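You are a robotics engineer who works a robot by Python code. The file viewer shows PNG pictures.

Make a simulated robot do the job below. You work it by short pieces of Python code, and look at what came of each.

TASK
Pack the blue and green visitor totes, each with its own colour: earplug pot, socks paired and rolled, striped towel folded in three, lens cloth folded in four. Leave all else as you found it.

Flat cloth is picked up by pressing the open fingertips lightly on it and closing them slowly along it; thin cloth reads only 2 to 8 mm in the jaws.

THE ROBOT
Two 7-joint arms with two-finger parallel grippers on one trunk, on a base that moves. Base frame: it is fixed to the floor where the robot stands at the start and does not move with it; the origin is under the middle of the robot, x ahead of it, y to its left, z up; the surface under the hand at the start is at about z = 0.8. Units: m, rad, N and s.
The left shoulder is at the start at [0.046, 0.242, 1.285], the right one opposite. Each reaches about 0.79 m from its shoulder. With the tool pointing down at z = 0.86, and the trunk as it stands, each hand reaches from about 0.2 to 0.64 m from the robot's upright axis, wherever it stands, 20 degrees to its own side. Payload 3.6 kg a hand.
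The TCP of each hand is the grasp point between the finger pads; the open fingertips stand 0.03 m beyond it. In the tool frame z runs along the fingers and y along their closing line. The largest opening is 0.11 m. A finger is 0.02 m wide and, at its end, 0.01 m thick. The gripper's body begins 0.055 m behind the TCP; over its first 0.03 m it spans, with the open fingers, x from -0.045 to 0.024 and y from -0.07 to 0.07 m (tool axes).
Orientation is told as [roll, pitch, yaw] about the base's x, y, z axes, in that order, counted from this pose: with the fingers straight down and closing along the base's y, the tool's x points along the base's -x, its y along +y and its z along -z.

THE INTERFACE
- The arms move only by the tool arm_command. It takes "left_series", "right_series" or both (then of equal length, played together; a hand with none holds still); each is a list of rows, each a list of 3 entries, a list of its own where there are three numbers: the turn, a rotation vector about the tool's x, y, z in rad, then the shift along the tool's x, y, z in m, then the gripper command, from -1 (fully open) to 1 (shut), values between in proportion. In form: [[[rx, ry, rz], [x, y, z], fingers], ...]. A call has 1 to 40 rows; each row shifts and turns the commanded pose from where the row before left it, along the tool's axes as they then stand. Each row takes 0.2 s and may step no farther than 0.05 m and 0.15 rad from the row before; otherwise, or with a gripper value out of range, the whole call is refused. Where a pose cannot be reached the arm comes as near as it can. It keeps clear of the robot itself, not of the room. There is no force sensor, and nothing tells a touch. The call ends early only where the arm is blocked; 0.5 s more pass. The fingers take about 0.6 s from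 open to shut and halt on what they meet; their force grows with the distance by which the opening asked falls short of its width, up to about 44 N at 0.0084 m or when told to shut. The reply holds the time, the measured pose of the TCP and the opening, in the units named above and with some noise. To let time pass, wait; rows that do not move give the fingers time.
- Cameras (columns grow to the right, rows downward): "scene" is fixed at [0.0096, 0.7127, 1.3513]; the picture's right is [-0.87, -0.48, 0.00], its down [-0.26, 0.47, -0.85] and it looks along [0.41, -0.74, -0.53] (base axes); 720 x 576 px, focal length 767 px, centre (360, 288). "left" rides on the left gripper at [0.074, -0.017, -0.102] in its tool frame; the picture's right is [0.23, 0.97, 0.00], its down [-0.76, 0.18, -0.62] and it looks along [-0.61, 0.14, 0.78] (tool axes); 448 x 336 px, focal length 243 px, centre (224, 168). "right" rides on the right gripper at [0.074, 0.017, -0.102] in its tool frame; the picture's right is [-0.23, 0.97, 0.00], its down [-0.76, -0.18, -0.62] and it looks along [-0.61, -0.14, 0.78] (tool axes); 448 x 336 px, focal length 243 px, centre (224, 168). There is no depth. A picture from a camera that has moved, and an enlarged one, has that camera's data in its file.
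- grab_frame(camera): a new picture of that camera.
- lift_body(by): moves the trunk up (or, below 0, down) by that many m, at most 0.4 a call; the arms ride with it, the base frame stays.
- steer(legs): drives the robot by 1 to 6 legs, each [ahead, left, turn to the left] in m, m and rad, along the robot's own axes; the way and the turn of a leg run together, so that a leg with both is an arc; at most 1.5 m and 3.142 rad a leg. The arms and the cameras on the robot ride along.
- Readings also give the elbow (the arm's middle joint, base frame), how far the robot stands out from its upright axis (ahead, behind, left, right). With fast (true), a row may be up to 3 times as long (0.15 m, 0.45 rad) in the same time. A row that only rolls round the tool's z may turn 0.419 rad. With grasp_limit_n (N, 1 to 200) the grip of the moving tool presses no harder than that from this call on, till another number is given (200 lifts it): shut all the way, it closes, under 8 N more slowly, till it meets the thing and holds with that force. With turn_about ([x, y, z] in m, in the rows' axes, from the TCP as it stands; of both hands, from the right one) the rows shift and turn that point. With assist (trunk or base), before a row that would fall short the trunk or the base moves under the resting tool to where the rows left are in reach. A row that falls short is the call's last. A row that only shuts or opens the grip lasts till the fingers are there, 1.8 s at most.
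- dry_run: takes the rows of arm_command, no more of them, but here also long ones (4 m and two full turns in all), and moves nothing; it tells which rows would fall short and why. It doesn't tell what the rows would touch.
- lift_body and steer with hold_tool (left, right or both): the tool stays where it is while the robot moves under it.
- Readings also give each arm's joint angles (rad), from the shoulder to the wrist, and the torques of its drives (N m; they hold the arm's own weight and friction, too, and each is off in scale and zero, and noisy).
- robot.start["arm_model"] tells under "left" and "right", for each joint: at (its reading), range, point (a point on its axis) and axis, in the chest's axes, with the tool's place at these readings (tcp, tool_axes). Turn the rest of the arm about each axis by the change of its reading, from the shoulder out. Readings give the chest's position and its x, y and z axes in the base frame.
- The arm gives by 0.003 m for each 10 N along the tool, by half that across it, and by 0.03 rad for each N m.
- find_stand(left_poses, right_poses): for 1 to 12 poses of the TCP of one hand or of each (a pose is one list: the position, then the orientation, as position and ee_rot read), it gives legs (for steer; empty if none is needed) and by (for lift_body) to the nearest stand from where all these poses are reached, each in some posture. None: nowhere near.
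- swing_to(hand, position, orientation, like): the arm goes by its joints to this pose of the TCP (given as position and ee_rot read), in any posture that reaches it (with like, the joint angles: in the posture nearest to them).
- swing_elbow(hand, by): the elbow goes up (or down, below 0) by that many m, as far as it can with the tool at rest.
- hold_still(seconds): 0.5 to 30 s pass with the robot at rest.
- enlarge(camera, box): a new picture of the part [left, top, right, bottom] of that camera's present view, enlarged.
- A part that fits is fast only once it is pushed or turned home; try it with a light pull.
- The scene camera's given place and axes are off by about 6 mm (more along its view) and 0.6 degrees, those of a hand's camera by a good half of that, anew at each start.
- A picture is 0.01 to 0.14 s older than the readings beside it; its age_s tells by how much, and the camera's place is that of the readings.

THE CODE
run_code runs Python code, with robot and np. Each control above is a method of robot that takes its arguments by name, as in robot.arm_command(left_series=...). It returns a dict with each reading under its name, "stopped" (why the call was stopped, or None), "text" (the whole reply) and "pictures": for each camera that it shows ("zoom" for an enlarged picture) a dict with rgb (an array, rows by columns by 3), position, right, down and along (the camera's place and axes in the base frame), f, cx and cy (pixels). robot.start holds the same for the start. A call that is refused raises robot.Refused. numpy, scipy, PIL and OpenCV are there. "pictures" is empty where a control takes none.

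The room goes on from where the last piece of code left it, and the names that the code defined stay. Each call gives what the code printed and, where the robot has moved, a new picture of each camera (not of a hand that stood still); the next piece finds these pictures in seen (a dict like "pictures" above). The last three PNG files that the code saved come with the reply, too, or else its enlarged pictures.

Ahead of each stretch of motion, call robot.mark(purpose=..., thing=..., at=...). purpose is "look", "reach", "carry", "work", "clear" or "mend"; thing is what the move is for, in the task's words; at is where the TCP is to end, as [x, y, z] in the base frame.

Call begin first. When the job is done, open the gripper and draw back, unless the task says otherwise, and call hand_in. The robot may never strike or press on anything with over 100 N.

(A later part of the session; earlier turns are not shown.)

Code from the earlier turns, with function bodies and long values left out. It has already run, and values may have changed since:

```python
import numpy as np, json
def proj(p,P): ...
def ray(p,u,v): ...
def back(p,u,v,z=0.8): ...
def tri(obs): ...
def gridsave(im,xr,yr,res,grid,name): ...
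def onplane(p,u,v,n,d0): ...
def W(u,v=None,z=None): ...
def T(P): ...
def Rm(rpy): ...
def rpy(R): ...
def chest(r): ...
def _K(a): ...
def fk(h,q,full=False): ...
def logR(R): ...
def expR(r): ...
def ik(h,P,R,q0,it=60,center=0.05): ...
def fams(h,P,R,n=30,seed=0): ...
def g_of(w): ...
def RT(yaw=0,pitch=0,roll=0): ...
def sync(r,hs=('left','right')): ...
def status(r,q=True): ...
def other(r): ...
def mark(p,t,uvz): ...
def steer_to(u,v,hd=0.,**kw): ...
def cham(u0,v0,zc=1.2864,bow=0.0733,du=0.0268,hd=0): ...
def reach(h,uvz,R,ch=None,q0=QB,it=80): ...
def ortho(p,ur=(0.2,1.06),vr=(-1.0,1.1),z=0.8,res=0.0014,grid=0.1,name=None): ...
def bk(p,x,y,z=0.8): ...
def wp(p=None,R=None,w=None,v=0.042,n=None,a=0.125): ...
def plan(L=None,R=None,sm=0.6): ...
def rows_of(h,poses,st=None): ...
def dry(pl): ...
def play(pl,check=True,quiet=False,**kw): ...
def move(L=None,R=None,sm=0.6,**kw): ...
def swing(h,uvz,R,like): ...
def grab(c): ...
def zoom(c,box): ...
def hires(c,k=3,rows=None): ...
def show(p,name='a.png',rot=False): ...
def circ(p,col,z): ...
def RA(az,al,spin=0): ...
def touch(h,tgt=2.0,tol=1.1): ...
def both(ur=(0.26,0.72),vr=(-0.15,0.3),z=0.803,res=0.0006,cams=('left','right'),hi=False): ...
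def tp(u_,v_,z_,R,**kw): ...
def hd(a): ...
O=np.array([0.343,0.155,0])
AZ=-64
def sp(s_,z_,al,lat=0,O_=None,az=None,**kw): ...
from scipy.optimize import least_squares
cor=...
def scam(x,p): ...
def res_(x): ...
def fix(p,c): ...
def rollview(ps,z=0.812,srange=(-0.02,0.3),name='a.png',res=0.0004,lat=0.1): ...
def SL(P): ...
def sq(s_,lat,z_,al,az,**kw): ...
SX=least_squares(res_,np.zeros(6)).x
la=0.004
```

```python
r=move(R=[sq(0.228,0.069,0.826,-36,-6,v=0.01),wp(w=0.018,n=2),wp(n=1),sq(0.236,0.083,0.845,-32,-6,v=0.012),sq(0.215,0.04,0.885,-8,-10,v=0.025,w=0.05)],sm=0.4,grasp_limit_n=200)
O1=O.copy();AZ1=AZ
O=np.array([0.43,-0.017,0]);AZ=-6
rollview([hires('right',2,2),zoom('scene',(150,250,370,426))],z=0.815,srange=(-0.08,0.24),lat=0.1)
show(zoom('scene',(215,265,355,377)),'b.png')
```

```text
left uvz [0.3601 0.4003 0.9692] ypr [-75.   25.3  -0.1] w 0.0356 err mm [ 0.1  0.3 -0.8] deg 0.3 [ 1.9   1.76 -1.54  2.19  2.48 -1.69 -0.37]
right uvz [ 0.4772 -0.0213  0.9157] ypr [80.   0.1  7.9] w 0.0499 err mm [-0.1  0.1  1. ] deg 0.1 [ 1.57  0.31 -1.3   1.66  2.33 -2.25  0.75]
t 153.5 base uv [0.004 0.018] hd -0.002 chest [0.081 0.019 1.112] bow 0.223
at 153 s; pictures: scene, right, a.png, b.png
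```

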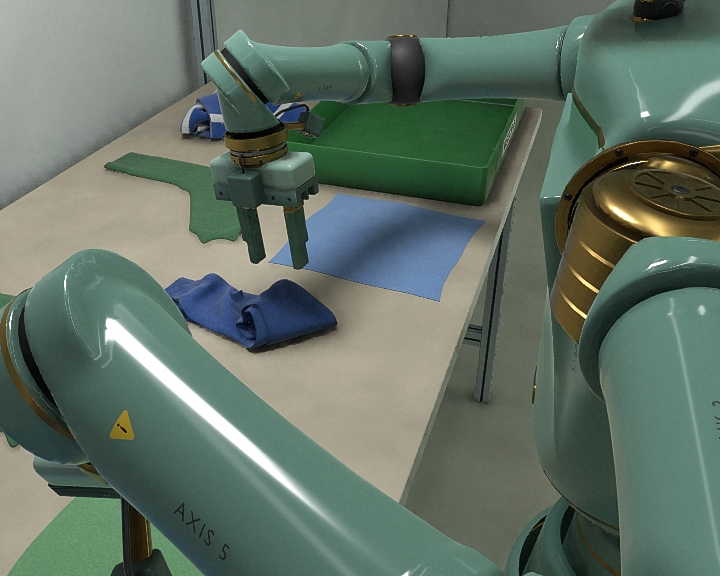

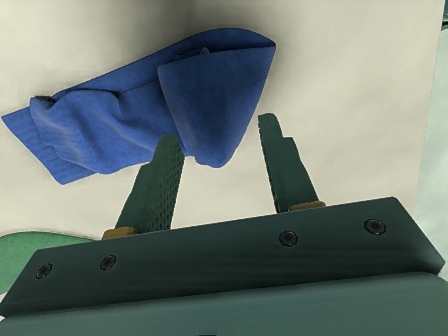

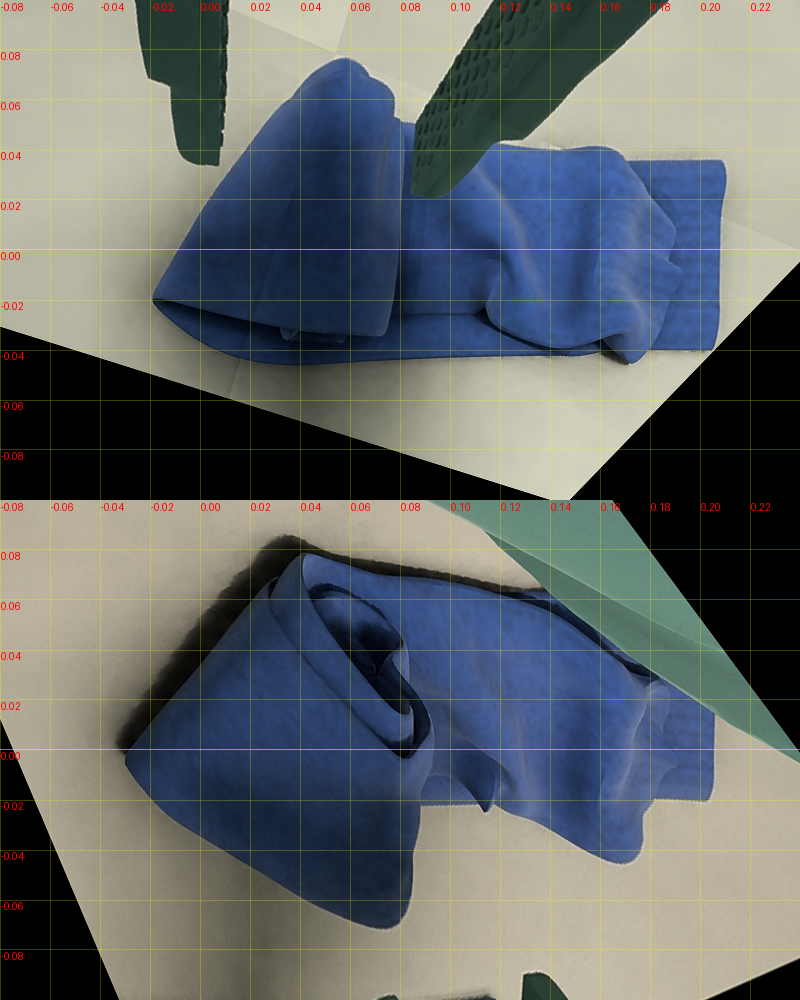

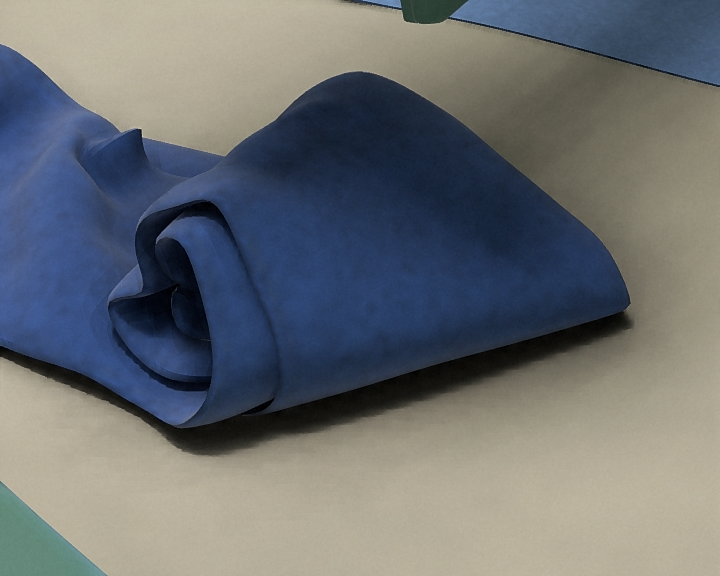

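```python
mark('work','blue socks rolled',(0.44,-0.01,0.84))
r=steer_to(0.056,0.018,hold_tool='right')
la=0.006
r=move(R=[sq(0.012,la,0.85,12,-14,w=0.042,v=0.025),sq(0.015,la,0.822,18,-14,v=0.015),sq(0.017,la,0.8075,18,-14,v=0.007)],sm=0.5)
show(zoom('right',(84,10,364,220)),'a.png')
r=move(R=[sq(0.021,la,0.8075,16,-14,w=0.008,n=5),wp(w=0.0,n=1)],sm=0,grasp_limit_n=25)
show(zoom('right',(84,10,364,220)),'b.png');show(zoom('scene',(215,265,355,377)),'c.png')
for al in(-15,-25,-35):
    pl=plan(R=[sq(0.03,la,0.83,6,-12,v=0.014),sq(0.055,la,0.858,-5,-9,v=0.014),sq(0.10,la,0.866,al*.7,-6,v=0.014),sq(0.135,la,0.848,al,-6,v=0.012),sq(0.148,la,0.828,al,-6,v=0.012)],sm=0.6)
    print(al,dry(pl))
```

```text
left uvz [0.4105 0.4008 0.9692] ypr [-74.7  25.3  -0.2] w 0.0356 err mm [0. 0. 0.] deg 0.0 [ 1.9   1.76 -1.54  2.19  2.48 -1.69 -0.37]
right uvz [ 0.4777 -0.021   0.9153] ypr [80.3  0.1  8.2] w 0.0499 err mm [0. 0. 0.] deg 0.0 [ 1.57  0.36 -1.33  1.87  2.34 -2.2   0.89]
t 155.4 base uv [0.05  0.019] hd 0.01 chest [0.133 0.018 1.113] bow 0.223
left uvz [0.4099 0.4009 0.9694] ypr [-74.8  25.3  -0.1] w 0.0356 err mm [-0.6  0.1  0.2] deg 0.2 [ 1.9   1.76 -1.54  2.19  2.48 -1.68 -0.38]
right uvz [ 0.4372 -0.0104  0.839 ] ypr [ 76.1   0.1 -18.2] w 0.0419 err mm [-1.3  0.2  3. ] deg 0.3 [ 1.49  0.27 -1.63  2.17  1.78 -2.24  1.34]
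t 157.6 base uv [0.05  0.019] hd 0.01 chest [0.131 0.018 1.113] bow 0.222
left uvz [0.4101 0.4009 0.9695] ypr [-74.8  25.3  -0.1] w 0.0356 err mm [-0.4  0.1  0.3] deg 0.2 [ 1.9   1.76 -1.54  2.19  2.48 -1.69 -0.38]
right uvz [ 0.4429 -0.0112  0.8386] ypr [ 76.    0.1 -16.3] w 0.0057 err mm [-0.6  0.   2.3] deg 0.3 [ 1.48  0.29 -1.6   2.14  1.78 -2.21  1.28]
t 160.1 base uv [0.05  0.019] hd 0.01 chest [0.131 0.018 1.113] bow 0.222
-15 every row is in reach
-25 every row is in reach
-35 every row is in reach
at 160 s; pictures: scene, right, left, a.png, b.png, c.png
```

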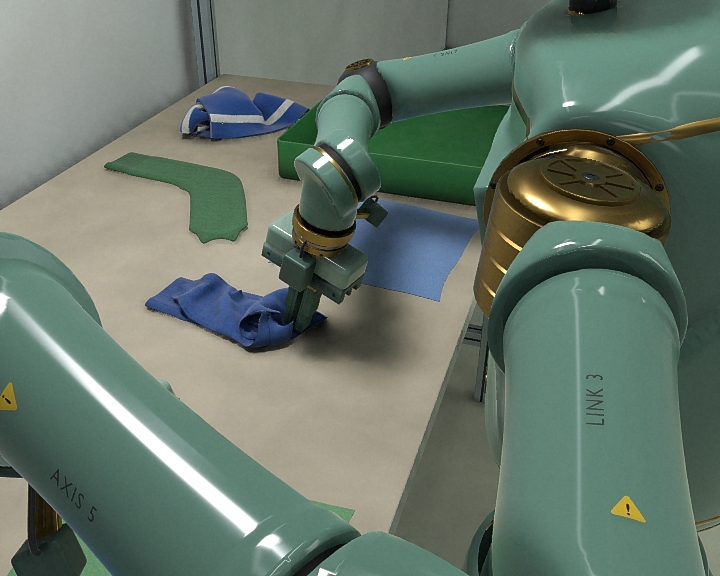

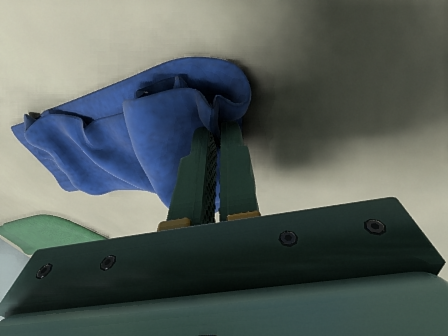

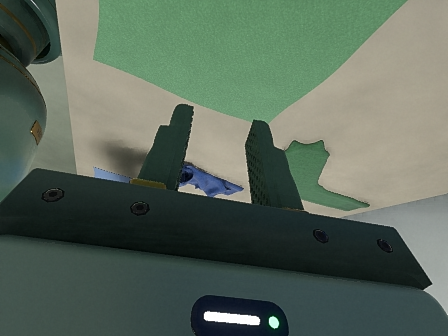

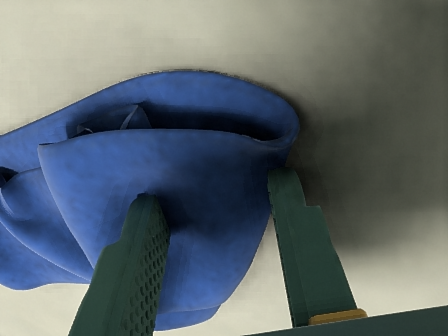

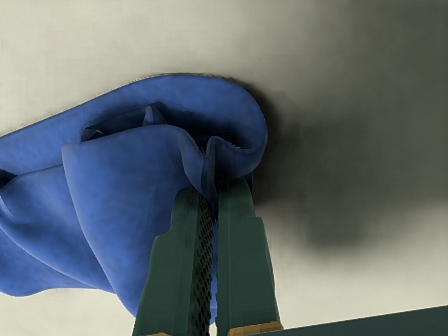

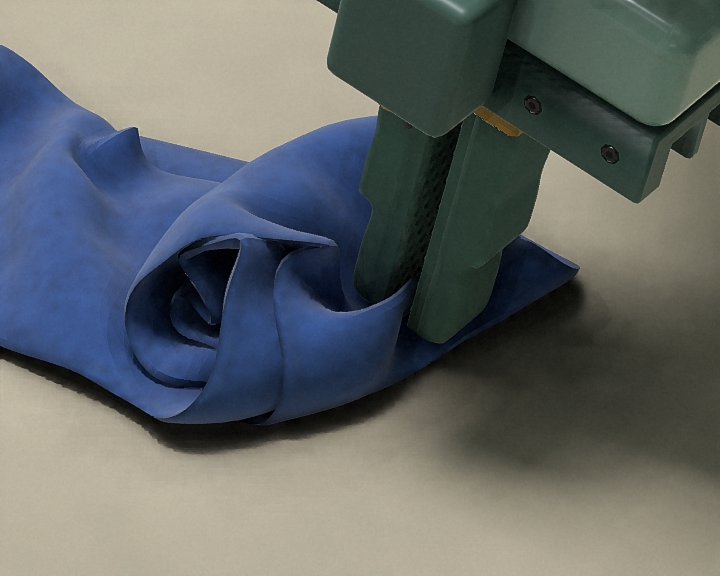

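```python
mark('work','blue socks rolled',(0.59,-0.03,0.86))
r=move(R=[sq(0.03,la,0.83,6,-12,v=0.014),sq(0.055,la,0.858,-5,-9,v=0.014),sq(0.10,la,0.868,-20,-6,v=0.014),sq(0.14,la,0.852,-30,-6,v=0.012)],sm=0.6)
show(zoom('right',(84,10,364,220)),'b.png');show(zoom('scene',(165,250,315,370)),'c.png')
```

```text
left uvz [0.4104 0.401  0.9694] ypr [-74.8  25.3  -0.1] w 0.0356 err mm [-0.1  0.2  0.2] deg 0.2 [ 1.9   1.76 -1.54  2.19  2.48 -1.68 -0.38]
right uvz [ 0.5843 -0.0269  0.8784] ypr [84.1 -0.1 29.6] w 0.0052 err mm [-0.5  0.3  0.4] deg 0.4 [ 1.58  0.11 -1.36  0.94  2.64 -2.43  0.35]
t 163.3 base uv [0.05  0.019] hd 0.01 chest [0.132 0.018 1.113] bow 0.222
at 163 s; pictures: scene, right, b.png, c.png
```

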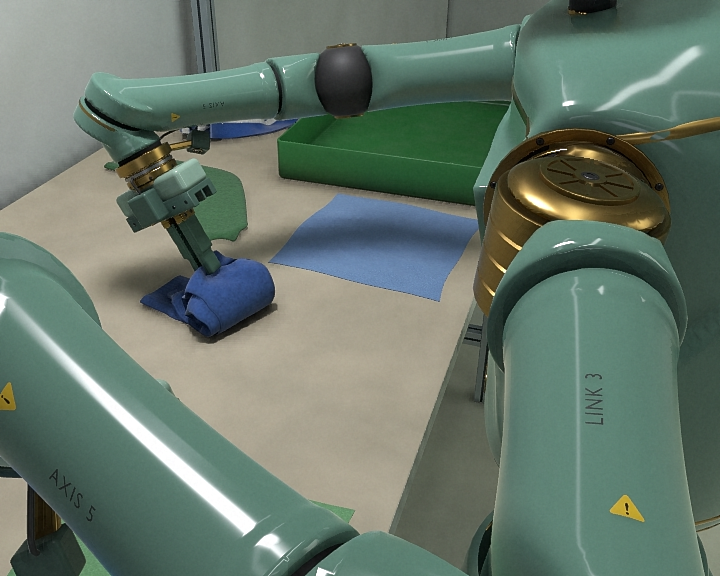

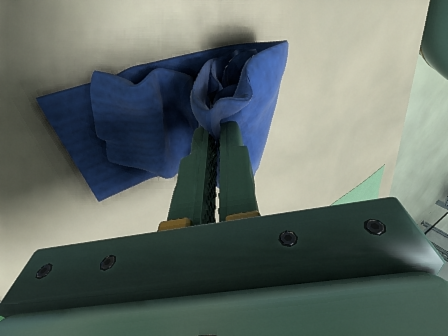

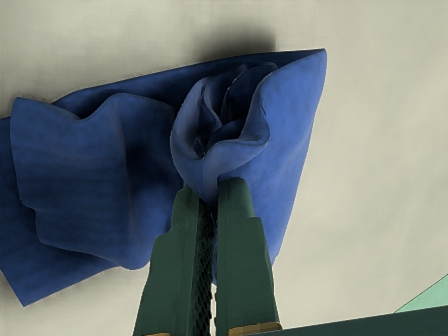

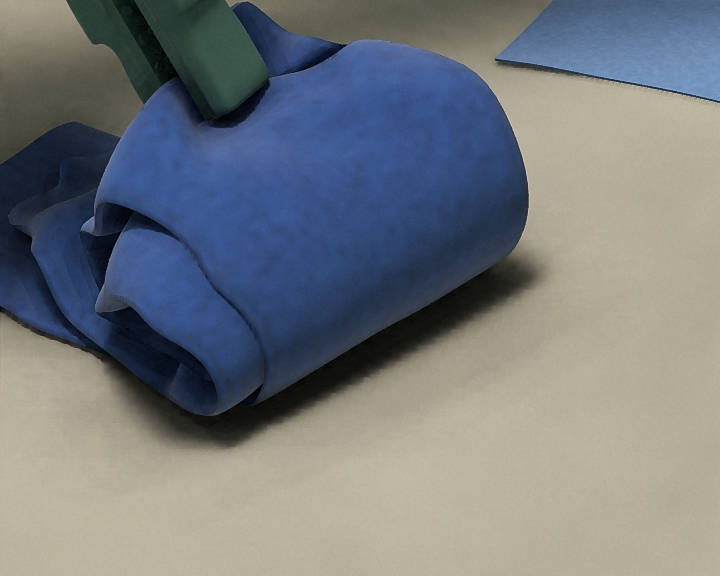

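```python
r=move(R=[sq(0.163,la,0.843,-26,-6,v=0.012),sq(0.176,la,0.828,-24,-6,v=0.01),wp(w=0.018,n=2),wp(n=1),sq(0.192,la,0.85,-15,-6,v=0.012),sq(0.165,la,0.895,0,-6,v=0.025,w=0.05)],sm=0.4,grasp_limit_n=200)
rollview([hires('right',2,2),zoom('scene',(110,230,330,406))],z=0.82,srange=(0.0,0.32),lat=0.1)
show(zoom('scene',(130,240,280,360)),'b.png')
```

```text
left uvz [0.4103 0.4009 0.9693] ypr [-74.7  25.3  -0.1] w 0.0356 err mm [-0.2  0.1  0.1] deg 0.1 [ 1.9   1.76 -1.54  2.19  2.48 -1.69 -0.37]
right uvz [ 0.5945 -0.0283  0.9253] ypr [84.1 -0.  -0.2] w 0.0504 err mm [-0.2 -0.1  0.3] deg 0.3 [ 1.61  0.27 -1.29  1.48  2.16 -2.23  0.5 ]
t 166.7 base uv [0.05  0.019] hd 0.01 chest [0.132 0.018 1.113] bow 0.222
at 167 s; pictures: scene, right, a.png, b.png
```

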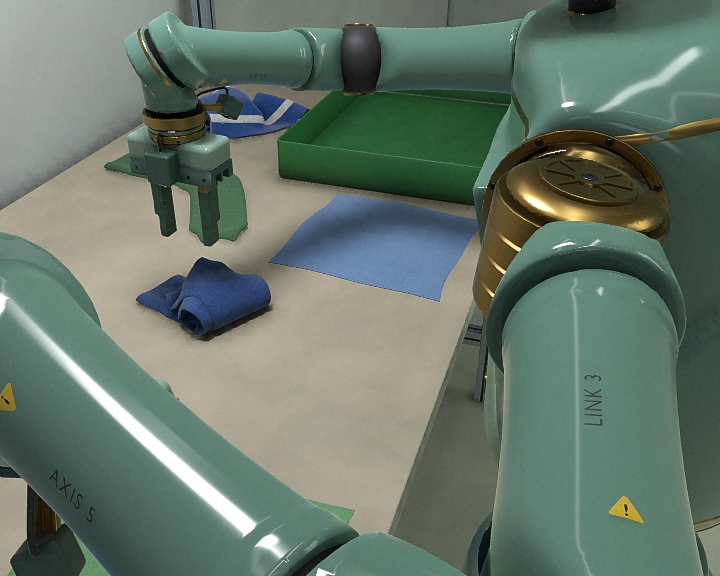

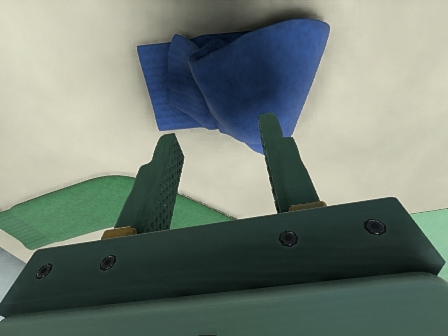

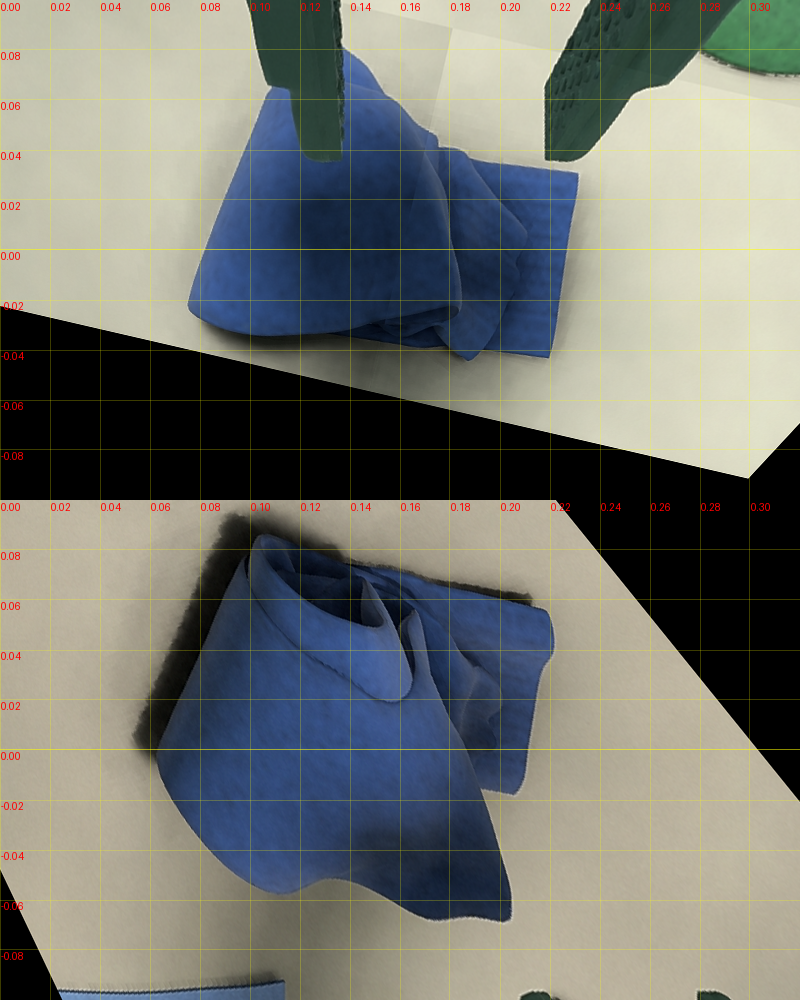

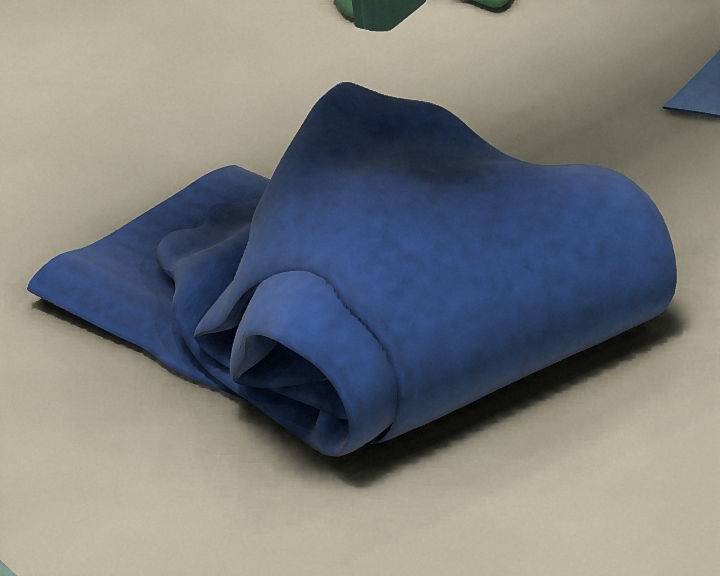

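```python
la=0.0
r=move(R=[sq(0.088,la,0.86,15,-14,w=0.052,v=0.028),sq(0.092,la,0.828,22,-14,v=0.015),sq(0.094,la,0.8115,22,-14,v=0.007)],sm=0.5)
show(zoom('right',(84,10,364,220)),'a.png')
r=move(R=[sq(0.101,la,0.809,18,-14,w=0.01,n=6),wp(w=0.0,n=1)],sm=0,grasp_limit_n=25)
show(zoom('right',(84,10,364,220)),'b.png');show(zoom('scene',(140,240,290,360)),'c.png')
```

```text
left uvz [0.4102 0.4008 0.9695] ypr [-74.8  25.3  -0.1] w 0.0356 err mm [-0.3  0.1  0.3] deg 0.1 [ 1.9   1.76 -1.54  2.19  2.48 -1.69 -0.37]
right uvz [ 0.5118 -0.0238  0.8405] ypr [ 76.    0.1 -21.8] w 0.0515 err mm [-0.8  0.3  1.2] deg 0.2 [ 1.48  0.33 -1.56  2.    1.65 -2.15  1.05]
t 168.9 base uv [0.05  0.019] hd 0.01 chest [0.132 0.018 1.113] bow 0.222
left uvz [0.4101 0.4009 0.9694] ypr [-74.8  25.3  -0.1] w 0.0356 err mm [-0.4  0.1  0.2] deg 0.1 [ 1.9   1.76 -1.54  2.19  2.48 -1.69 -0.37]
right uvz [ 0.5218 -0.025   0.8417] ypr [ 75.9  -0.  -18.5] w 0.0083 err mm [0.3 0.4 4.2] deg 0.5 [ 1.48  0.34 -1.52  1.95  1.68 -2.11  0.96]
t 171.4 base uv [0.05  0.019] hd 0.01 chest [0.132 0.018 1.113] bow 0.222
at 171 s; pictures: scene, right, a.png, b.png, c.png
```

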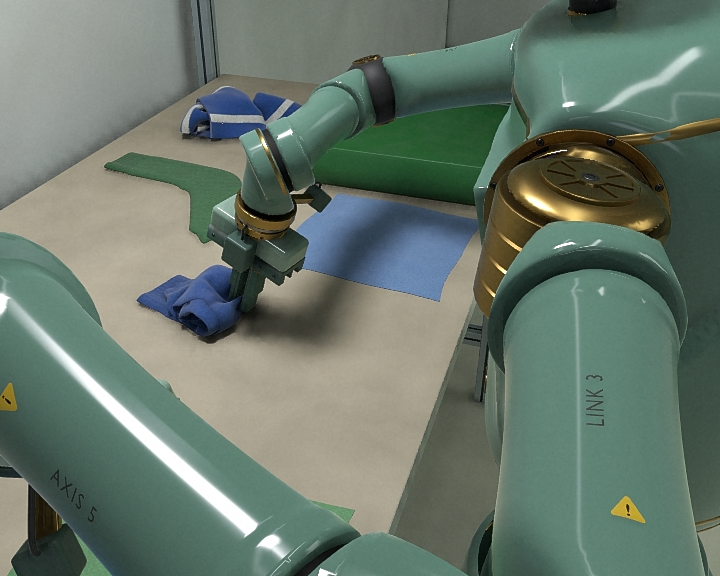

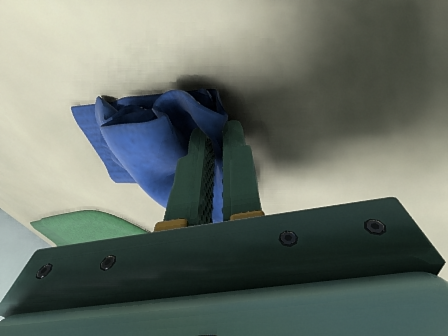

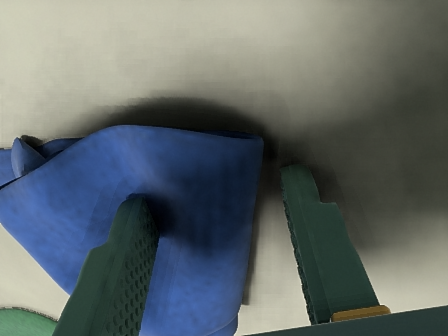

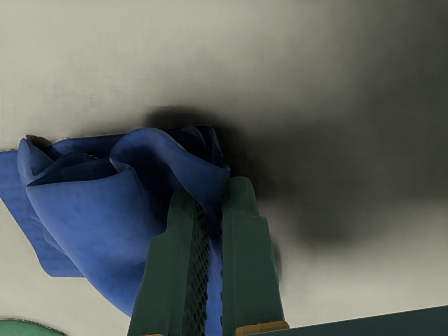

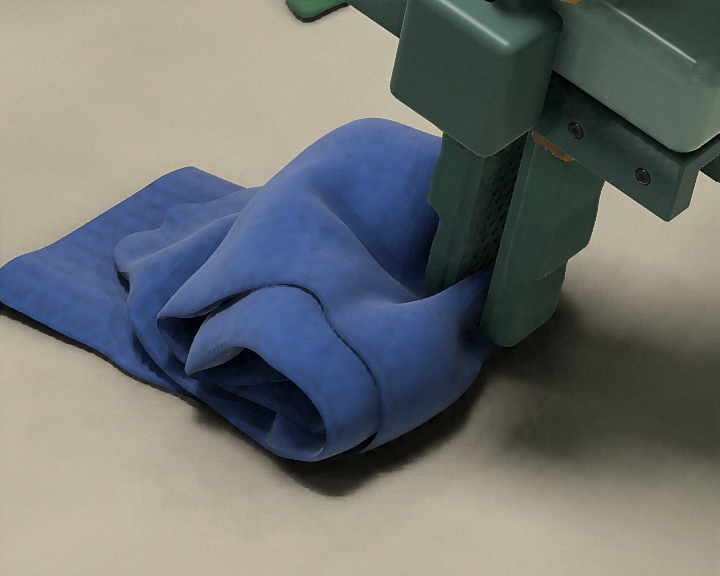

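```python
mark('work','blue socks rolled',(0.62,-0.035,0.86))
r=move(R=[sq(0.095,la,0.816,14,-14,v=0.012),sq(0.075,la,0.826,8,-14,v=0.014),sq(0.082,la,0.856,0,-12,v=0.014),sq(0.115,la,0.874,-12,-10,v=0.014),sq(0.155,la,0.868,-22,-8,v=0.014),sq(0.18,la,0.85,-24,-8,v=0.012)],sm=0.6)
show(zoom('right',(84,10,364,220)),'b.png');show(zoom('scene',(130,240,280,360)),'c.png')
```

```text
left uvz [0.4103 0.401  0.9694] ypr [-74.8  25.3  -0.1] w 0.0356 err mm [-0.2  0.2  0.2] deg 0.1 [ 1.9   1.76 -1.54  2.19  2.48 -1.69 -0.37]
right uvz [ 0.6203 -0.038   0.8777] ypr [82.   0.2 23.9] w 0.007 err mm [-0.8 -0.5  0.3] deg 0.3 [ 1.6   0.08 -1.33  0.82  2.49 -2.36  0.22]
t 174.7 base uv [0.05  0.019] hd 0.01 chest [0.132 0.018 1.112] bow 0.223
at 175 s; pictures: scene, right, b.png, c.png
```

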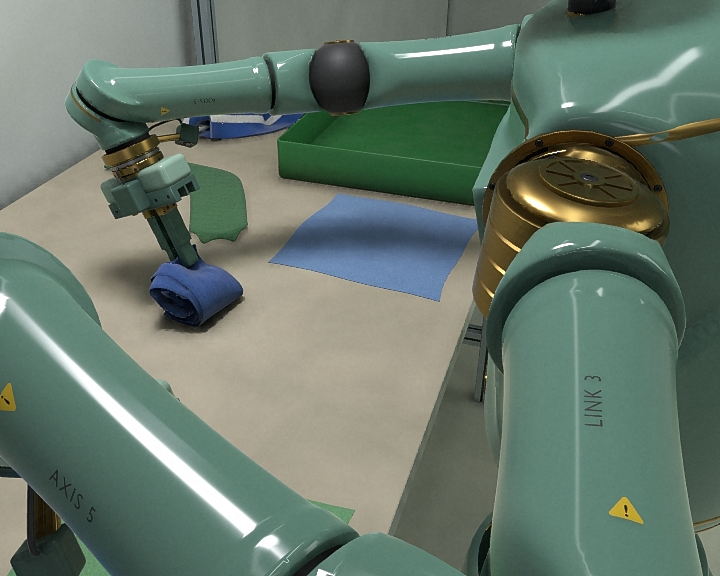

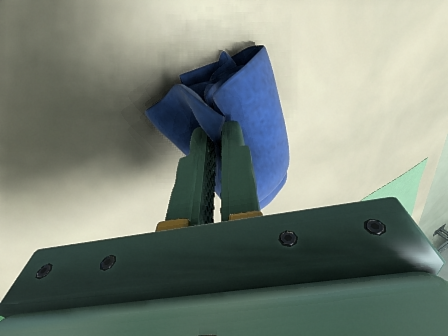

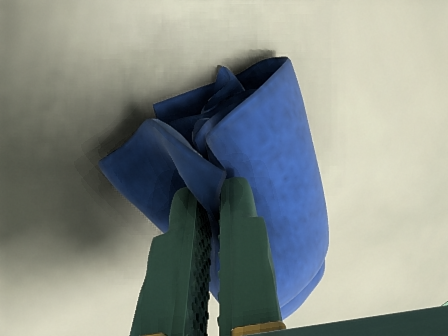

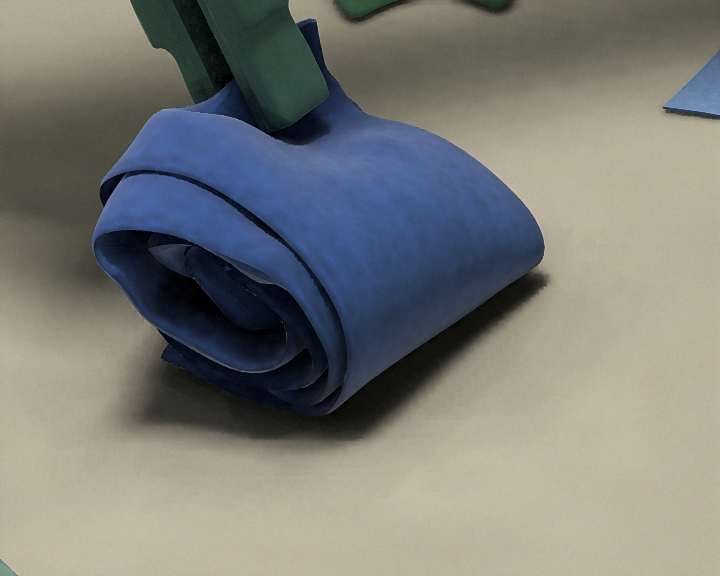

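```python
r=move(R=[sq(0.19,la,0.836,-20,-8,v=0.01),wp(w=0.02,n=2),wp(n=1),sq(0.198,la,0.862,-14,-8,v=0.012),sq(0.17,la,0.90,0,-8,v=0.025,w=0.045)],sm=0.4,grasp_limit_n=200)
rollview([hires('right',2,2),zoom('scene',(110,230,330,406))],z=0.822,srange=(0.0,0.32),lat=0.1)
show(zoom('scene',(120,240,270,360)),'b.png')
```

```text
left uvz [0.4103 0.4011 0.9693] ypr [-74.7  25.3  -0.2] w 0.0356 err mm [-0.1  0.3  0.1] deg 0.1 [ 1.9   1.76 -1.54  2.19  2.48 -1.69 -0.37]
right uvz [ 0.5986 -0.0347  0.9302] ypr [82.   0.1 -0.2] w 0.0445 err mm [-0.4  0.1  0.2] deg 0.2 [ 1.67  0.3  -1.35  1.48  2.18 -2.16  0.48]
t 177.3 base uv [0.05  0.019] hd 0.01 chest [0.132 0.018 1.112] bow 0.223
at 177 s; pictures: scene, right, a.png, b.png
```

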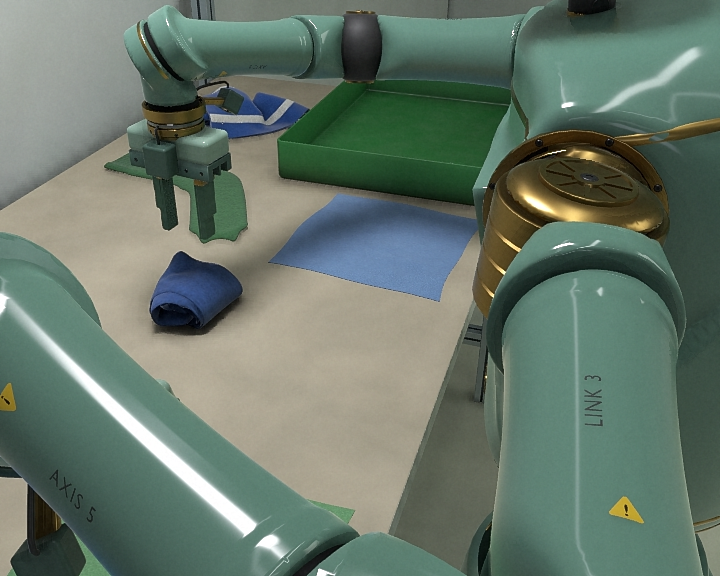

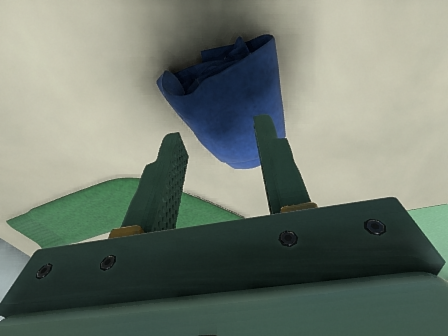

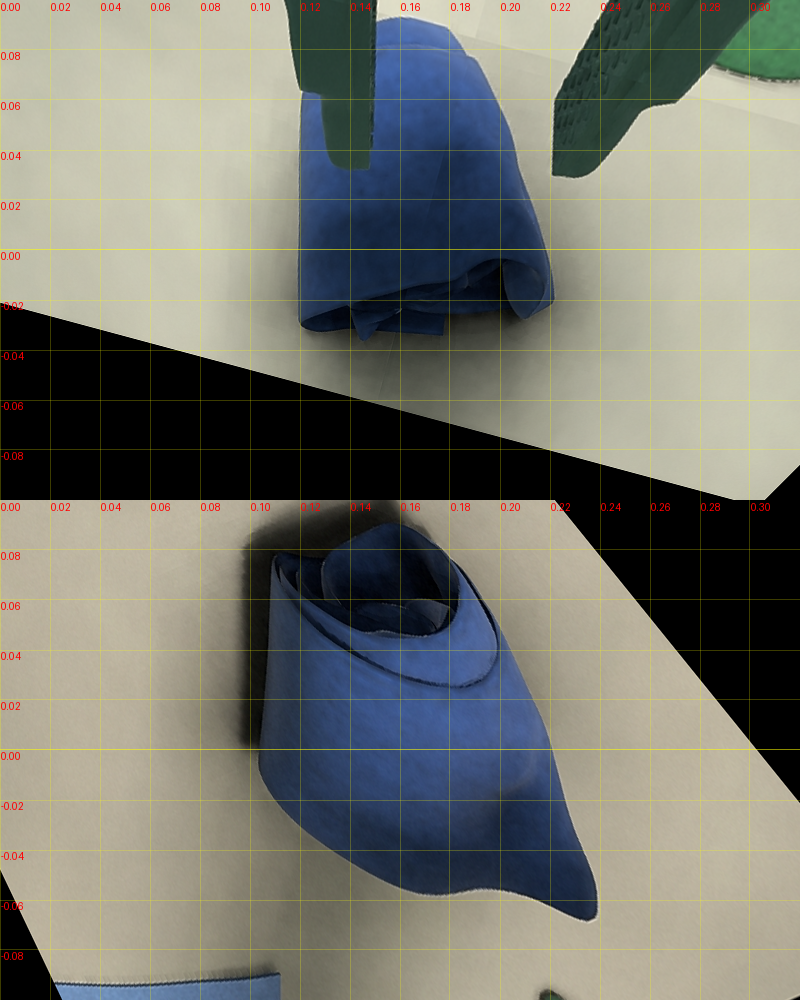

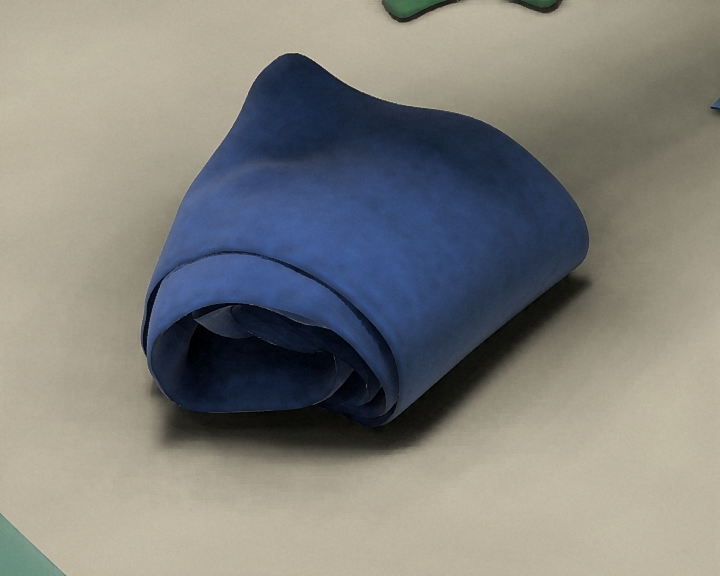

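```python
mark('reach','blue socks rolled',(0.596,-0.013,0.832))
r=move(L=[wp((0.48,0.27,0.96),RT(-85,12),w=0.08),wp((0.585,0.03,0.925),RT(-90),w=0.108),wp((0.596,-0.013,0.895),RT(-90),v=0.025)],
       R=[wp((0.62,-0.19,0.93),RT(55),w=0.04),wp((0.645,-0.26,0.90),RT(30),w=0.038),wp((0.655,-0.255,0.885),RT(28.5))],sm=0.8)
p=grab('left');ortho(p,(0.5,0.7),(-0.12,0.12),z=0.82,res=0.0004,grid=0.02,name='a.png')
p=grab('right');ortho(p,(0.58,0.8),(-0.42,-0.12),z=0.803,res=0.0004,grid=0.02,name='b.png')
```

```text
left uvz [ 0.5964 -0.0121  0.895 ] ypr [-90.1   0.1   0.2] w 0.1079 err mm [0.4 0.9 0. ] deg 0.3 [ 1.81  0.04 -1.68  1.24  2.17 -1.78  0.18]
right uvz [ 0.6547 -0.2556  0.8849] ypr [28.6  0.1  0.1] w 0.0385 err mm [-0.3 -0.6 -0.1] deg 0.2 [ 1.58  0.71 -1.33  1.36  2.06 -2.    0.8 ]
t 181.3 base uv [0.05  0.019] hd 0.01 chest [0.132 0.018 1.113] bow 0.223
at 181 s; pictures: scene, right, left, a.png, b.png
```

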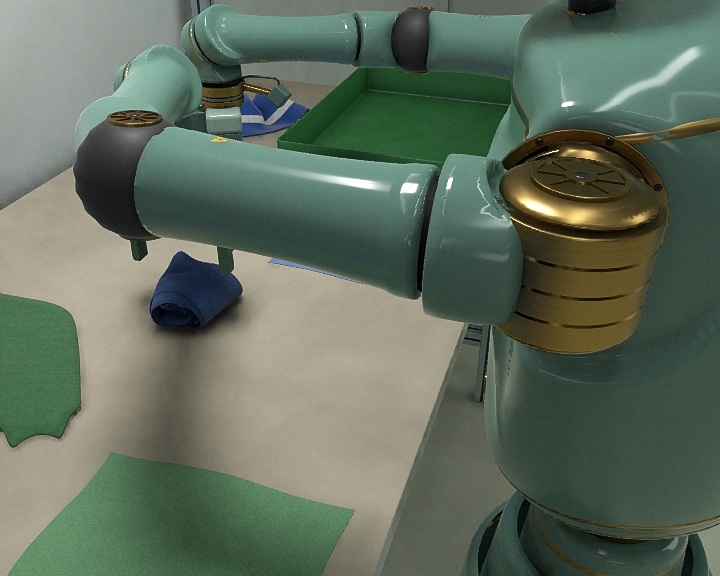

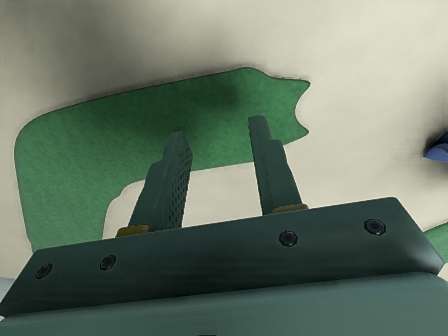

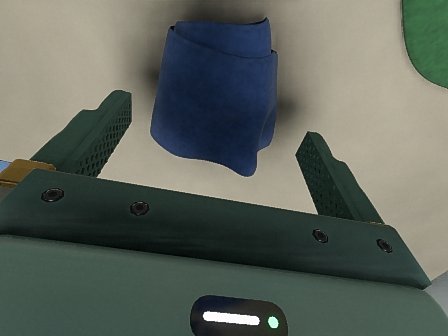

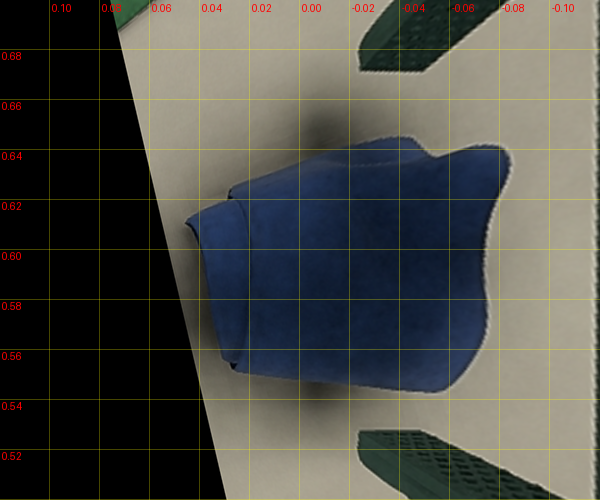

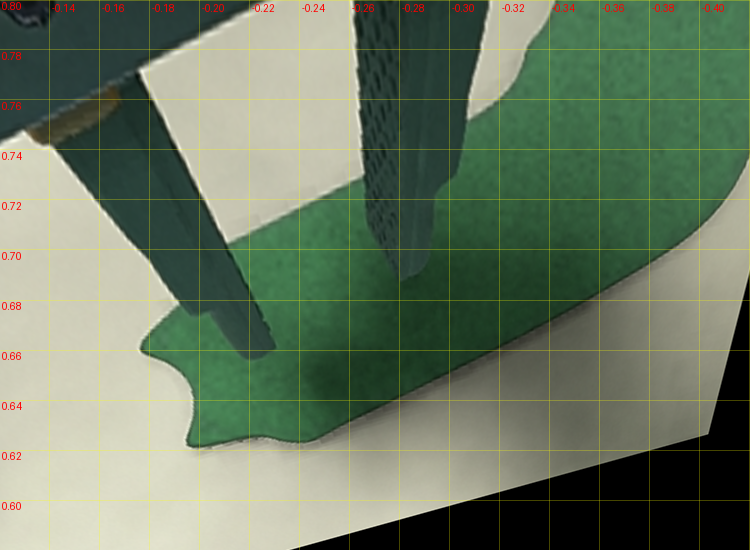

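```python
r=move(L=[wp((0.592,-0.012,0.86),w=0.11,v=0.02),wp((0.592,-0.012,0.8305),v=0.012)],sm=0.5)
r=move(L=[wp(w=0.026,n=6),wp(n=1)],sm=0,grasp_limit_n=10)
show(zoom('left',(104,0,344,180)),'a.png');show(zoom('scene',(120,240,270,360)),'b.png')
```

```text
left uvz [ 0.5923 -0.0115  0.83  ] ypr [-90.1   0.2   0.2] w 0.1079 err mm [ 0.3  0.5 -0.5] deg 0.3 [ 1.68  0.03 -1.7   1.22  2.02 -1.68  0.13]
right uvz [ 0.6547 -0.2556  0.885 ] ypr [28.6  0.1  0.1] w 0.0385 err mm [-0.3 -0.6  0. ] deg 0.2 [ 1.58  0.71 -1.33  1.36  2.06 -2.    0.8 ]
t 183.0 base uv [0.05  0.019] hd 0.01 chest [0.132 0.018 1.113] bow 0.223
left uvz [ 0.5927 -0.0113  0.8302] ypr [-90.2  -0.   -0.1] w 0.027 err mm [ 0.7  0.7 -0.3] deg 0.2 [ 1.68  0.03 -1.7   1.22  2.02 -1.69  0.13]
right uvz [ 0.6547 -0.2556  0.8849] ypr [28.6  0.1  0.1] w 0.0385 err mm [-0.3 -0.6 -0.1] deg 0.2 [ 1.58  0.71 -1.33  1.36  2.06 -2.    0.8 ]
t 190.1 base uv [0.05  0.019] hd 0.01 chest [0.132 0.018 1.113] bow 0.223
at 190 s; pictures: scene, left, a.png, b.png
```

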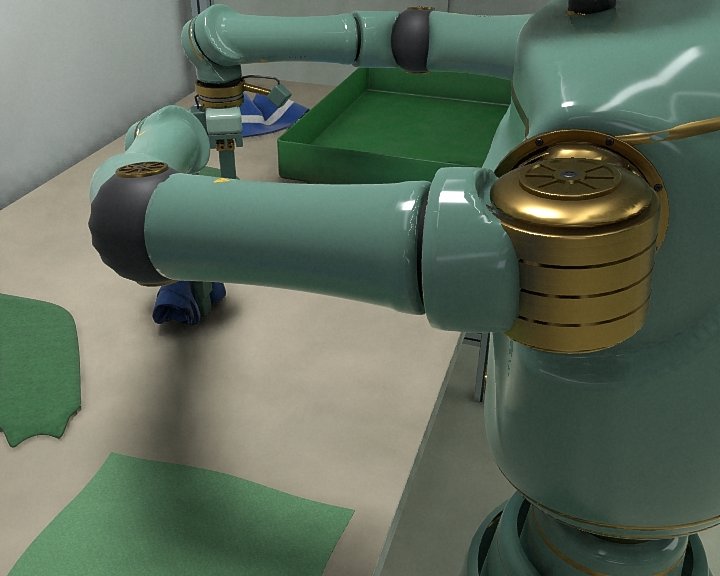

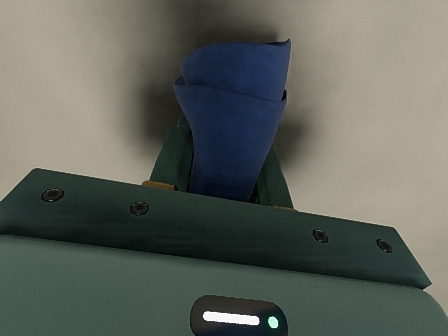

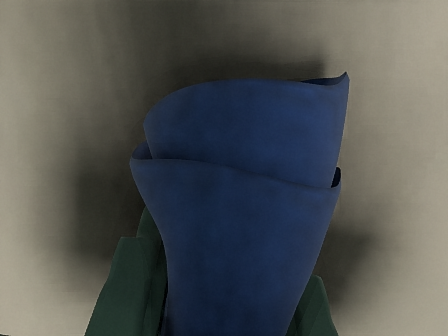

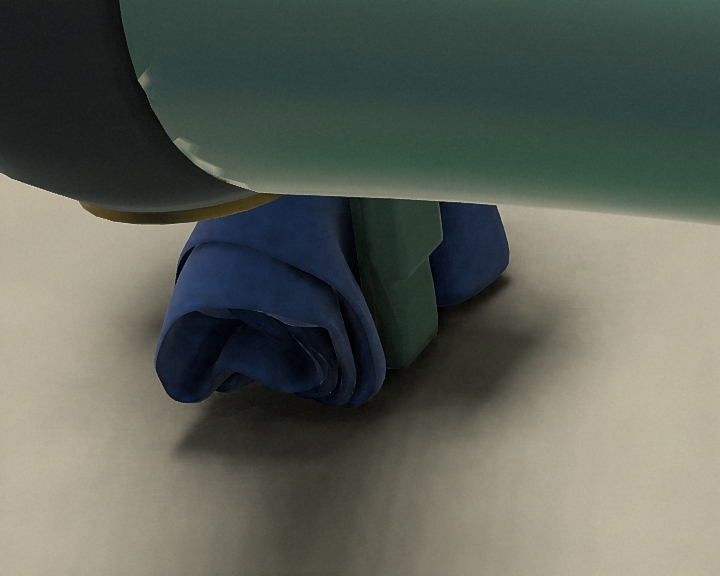

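```python
mark('carry','blue socks rolled',(0.39,0.71,0.836))
r=move(L=[wp((0.588,0.0,0.89),v=0.022),wp((0.54,0.16,0.945),RT(-70),v=0.035),wp((0.44,0.56,0.95),RT(-12),v=0.04),wp((0.39,0.71,0.93),RT(0),v=0.035),wp((0.39,0.71,0.875),v=0.025)],sm=0.9)
p=grab('left');show(zoom('left',(64,0,384,240)),'a.png');ortho(p,(0.28,0.55),(0.5,0.9),z=0.805,res=0.0005,grid=0.02,name='b.png')
```

```text
left uvz [0.3904 0.7112 0.8753] ypr [-0.  -0.1  0.1] w 0.0265 err mm [0.4 1.2 0.3] deg 0.2 [ 2.17  1.71 -2.02  1.3   2.1  -1.8   0.16]
right uvz [ 0.6545 -0.2554  0.8852] ypr [28.6  0.1  0.1] w 0.0385 err mm [-0.5 -0.4  0.2] deg 0.2 [ 1.58  0.71 -1.33  1.36  2.06 -2.    0.8 ]
t 195.9 base uv [0.05  0.019] hd 0.01 chest [0.132 0.018 1.112] bow 0.223
at 196 s; pictures: scene, left, a.png, b.png
```

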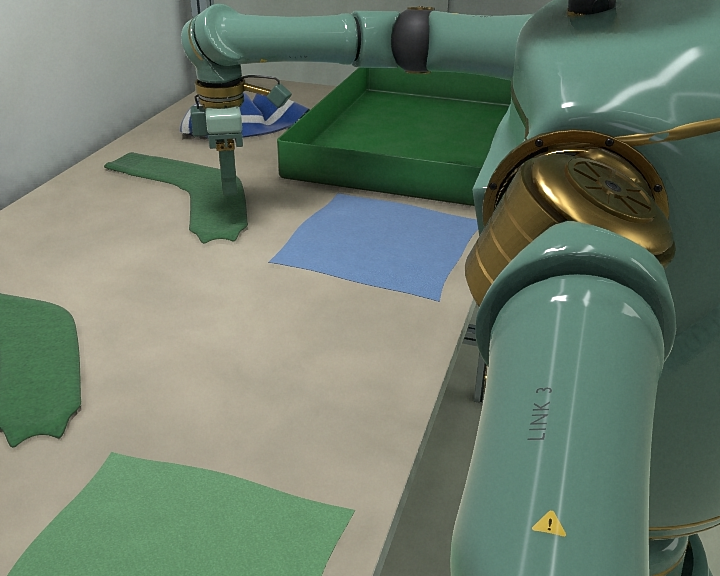

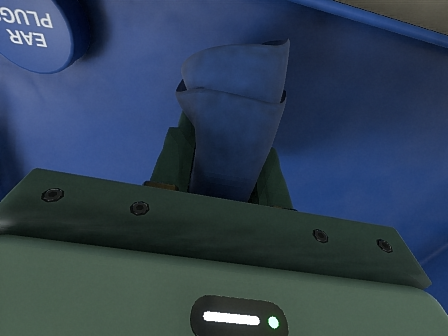

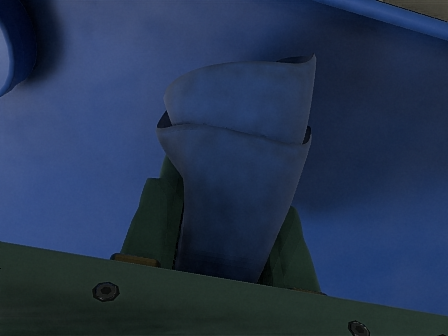

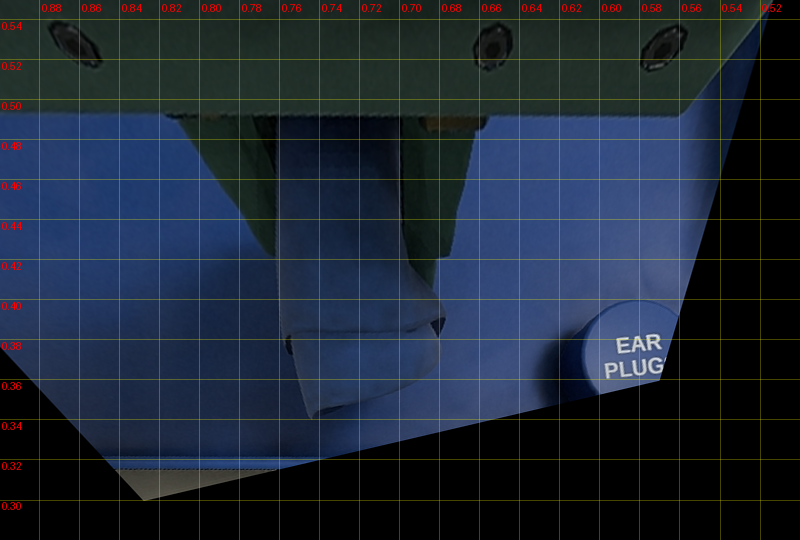

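```python
r=move(L=[wp((0.388,0.70,0.852),v=0.014),wp((0.388,0.684,0.836),v=0.01),wp(n=1),wp(w=0.085,n=5),wp(n=1)],sm=0.4)
mark('clear','blue socks rolled',(0.40,0.68,0.95))
r=move(L=[wp((0.39,0.684,0.90),v=0.02),wp((0.385,0.67,0.945),v=0.03)],sm=0.6,grasp_limit_n=200)
show(zoom('left',(84,0,364,210)),'a.png');ortho(hires('left',2,2),(0.28,0.55),(0.5,0.9),z=0.825,res=0.0005,grid=0.02,name='b.png')
```

```text
left uvz [0.3883 0.6852 0.836 ] ypr [-0.  -0.1  0.2] w 0.0848 err mm [ 0.3  1.2 -0. ] deg 0.2 [ 2.1   1.73 -2.08  1.42  2.04 -1.63  0.18]
right uvz [ 0.6546 -0.2554  0.8851] ypr [28.6  0.1  0.1] w 0.0385 err mm [-0.4 -0.4  0.1] deg 0.2 [ 1.58  0.71 -1.33  1.36  2.06 -2.    0.8 ]
t 199.3 base uv [0.05  0.019] hd 0.01 chest [0.132 0.018 1.112] bow 0.223
left uvz [0.3851 0.6714 0.9456] ypr [ 0.2 -0.   0.3] w 0.0848 err mm [0.1 1.4 0.6] deg 0.3 [ 2.16  1.78 -1.75  1.53  2.24 -2.16  0.5 ]
right uvz [ 0.6545 -0.2554  0.8851] ypr [28.6  0.1  0.1] w 0.0385 err mm [-0.5 -0.4  0.1] deg 0.2 [ 1.59  0.71 -1.33  1.36  2.06 -2.    0.8 ]
t 201.0 base uv [0.05  0.019] hd 0.01 chest [0.132 0.018 1.112] bow 0.224
at 201 s; pictures: scene, left, a.png, b.png
```

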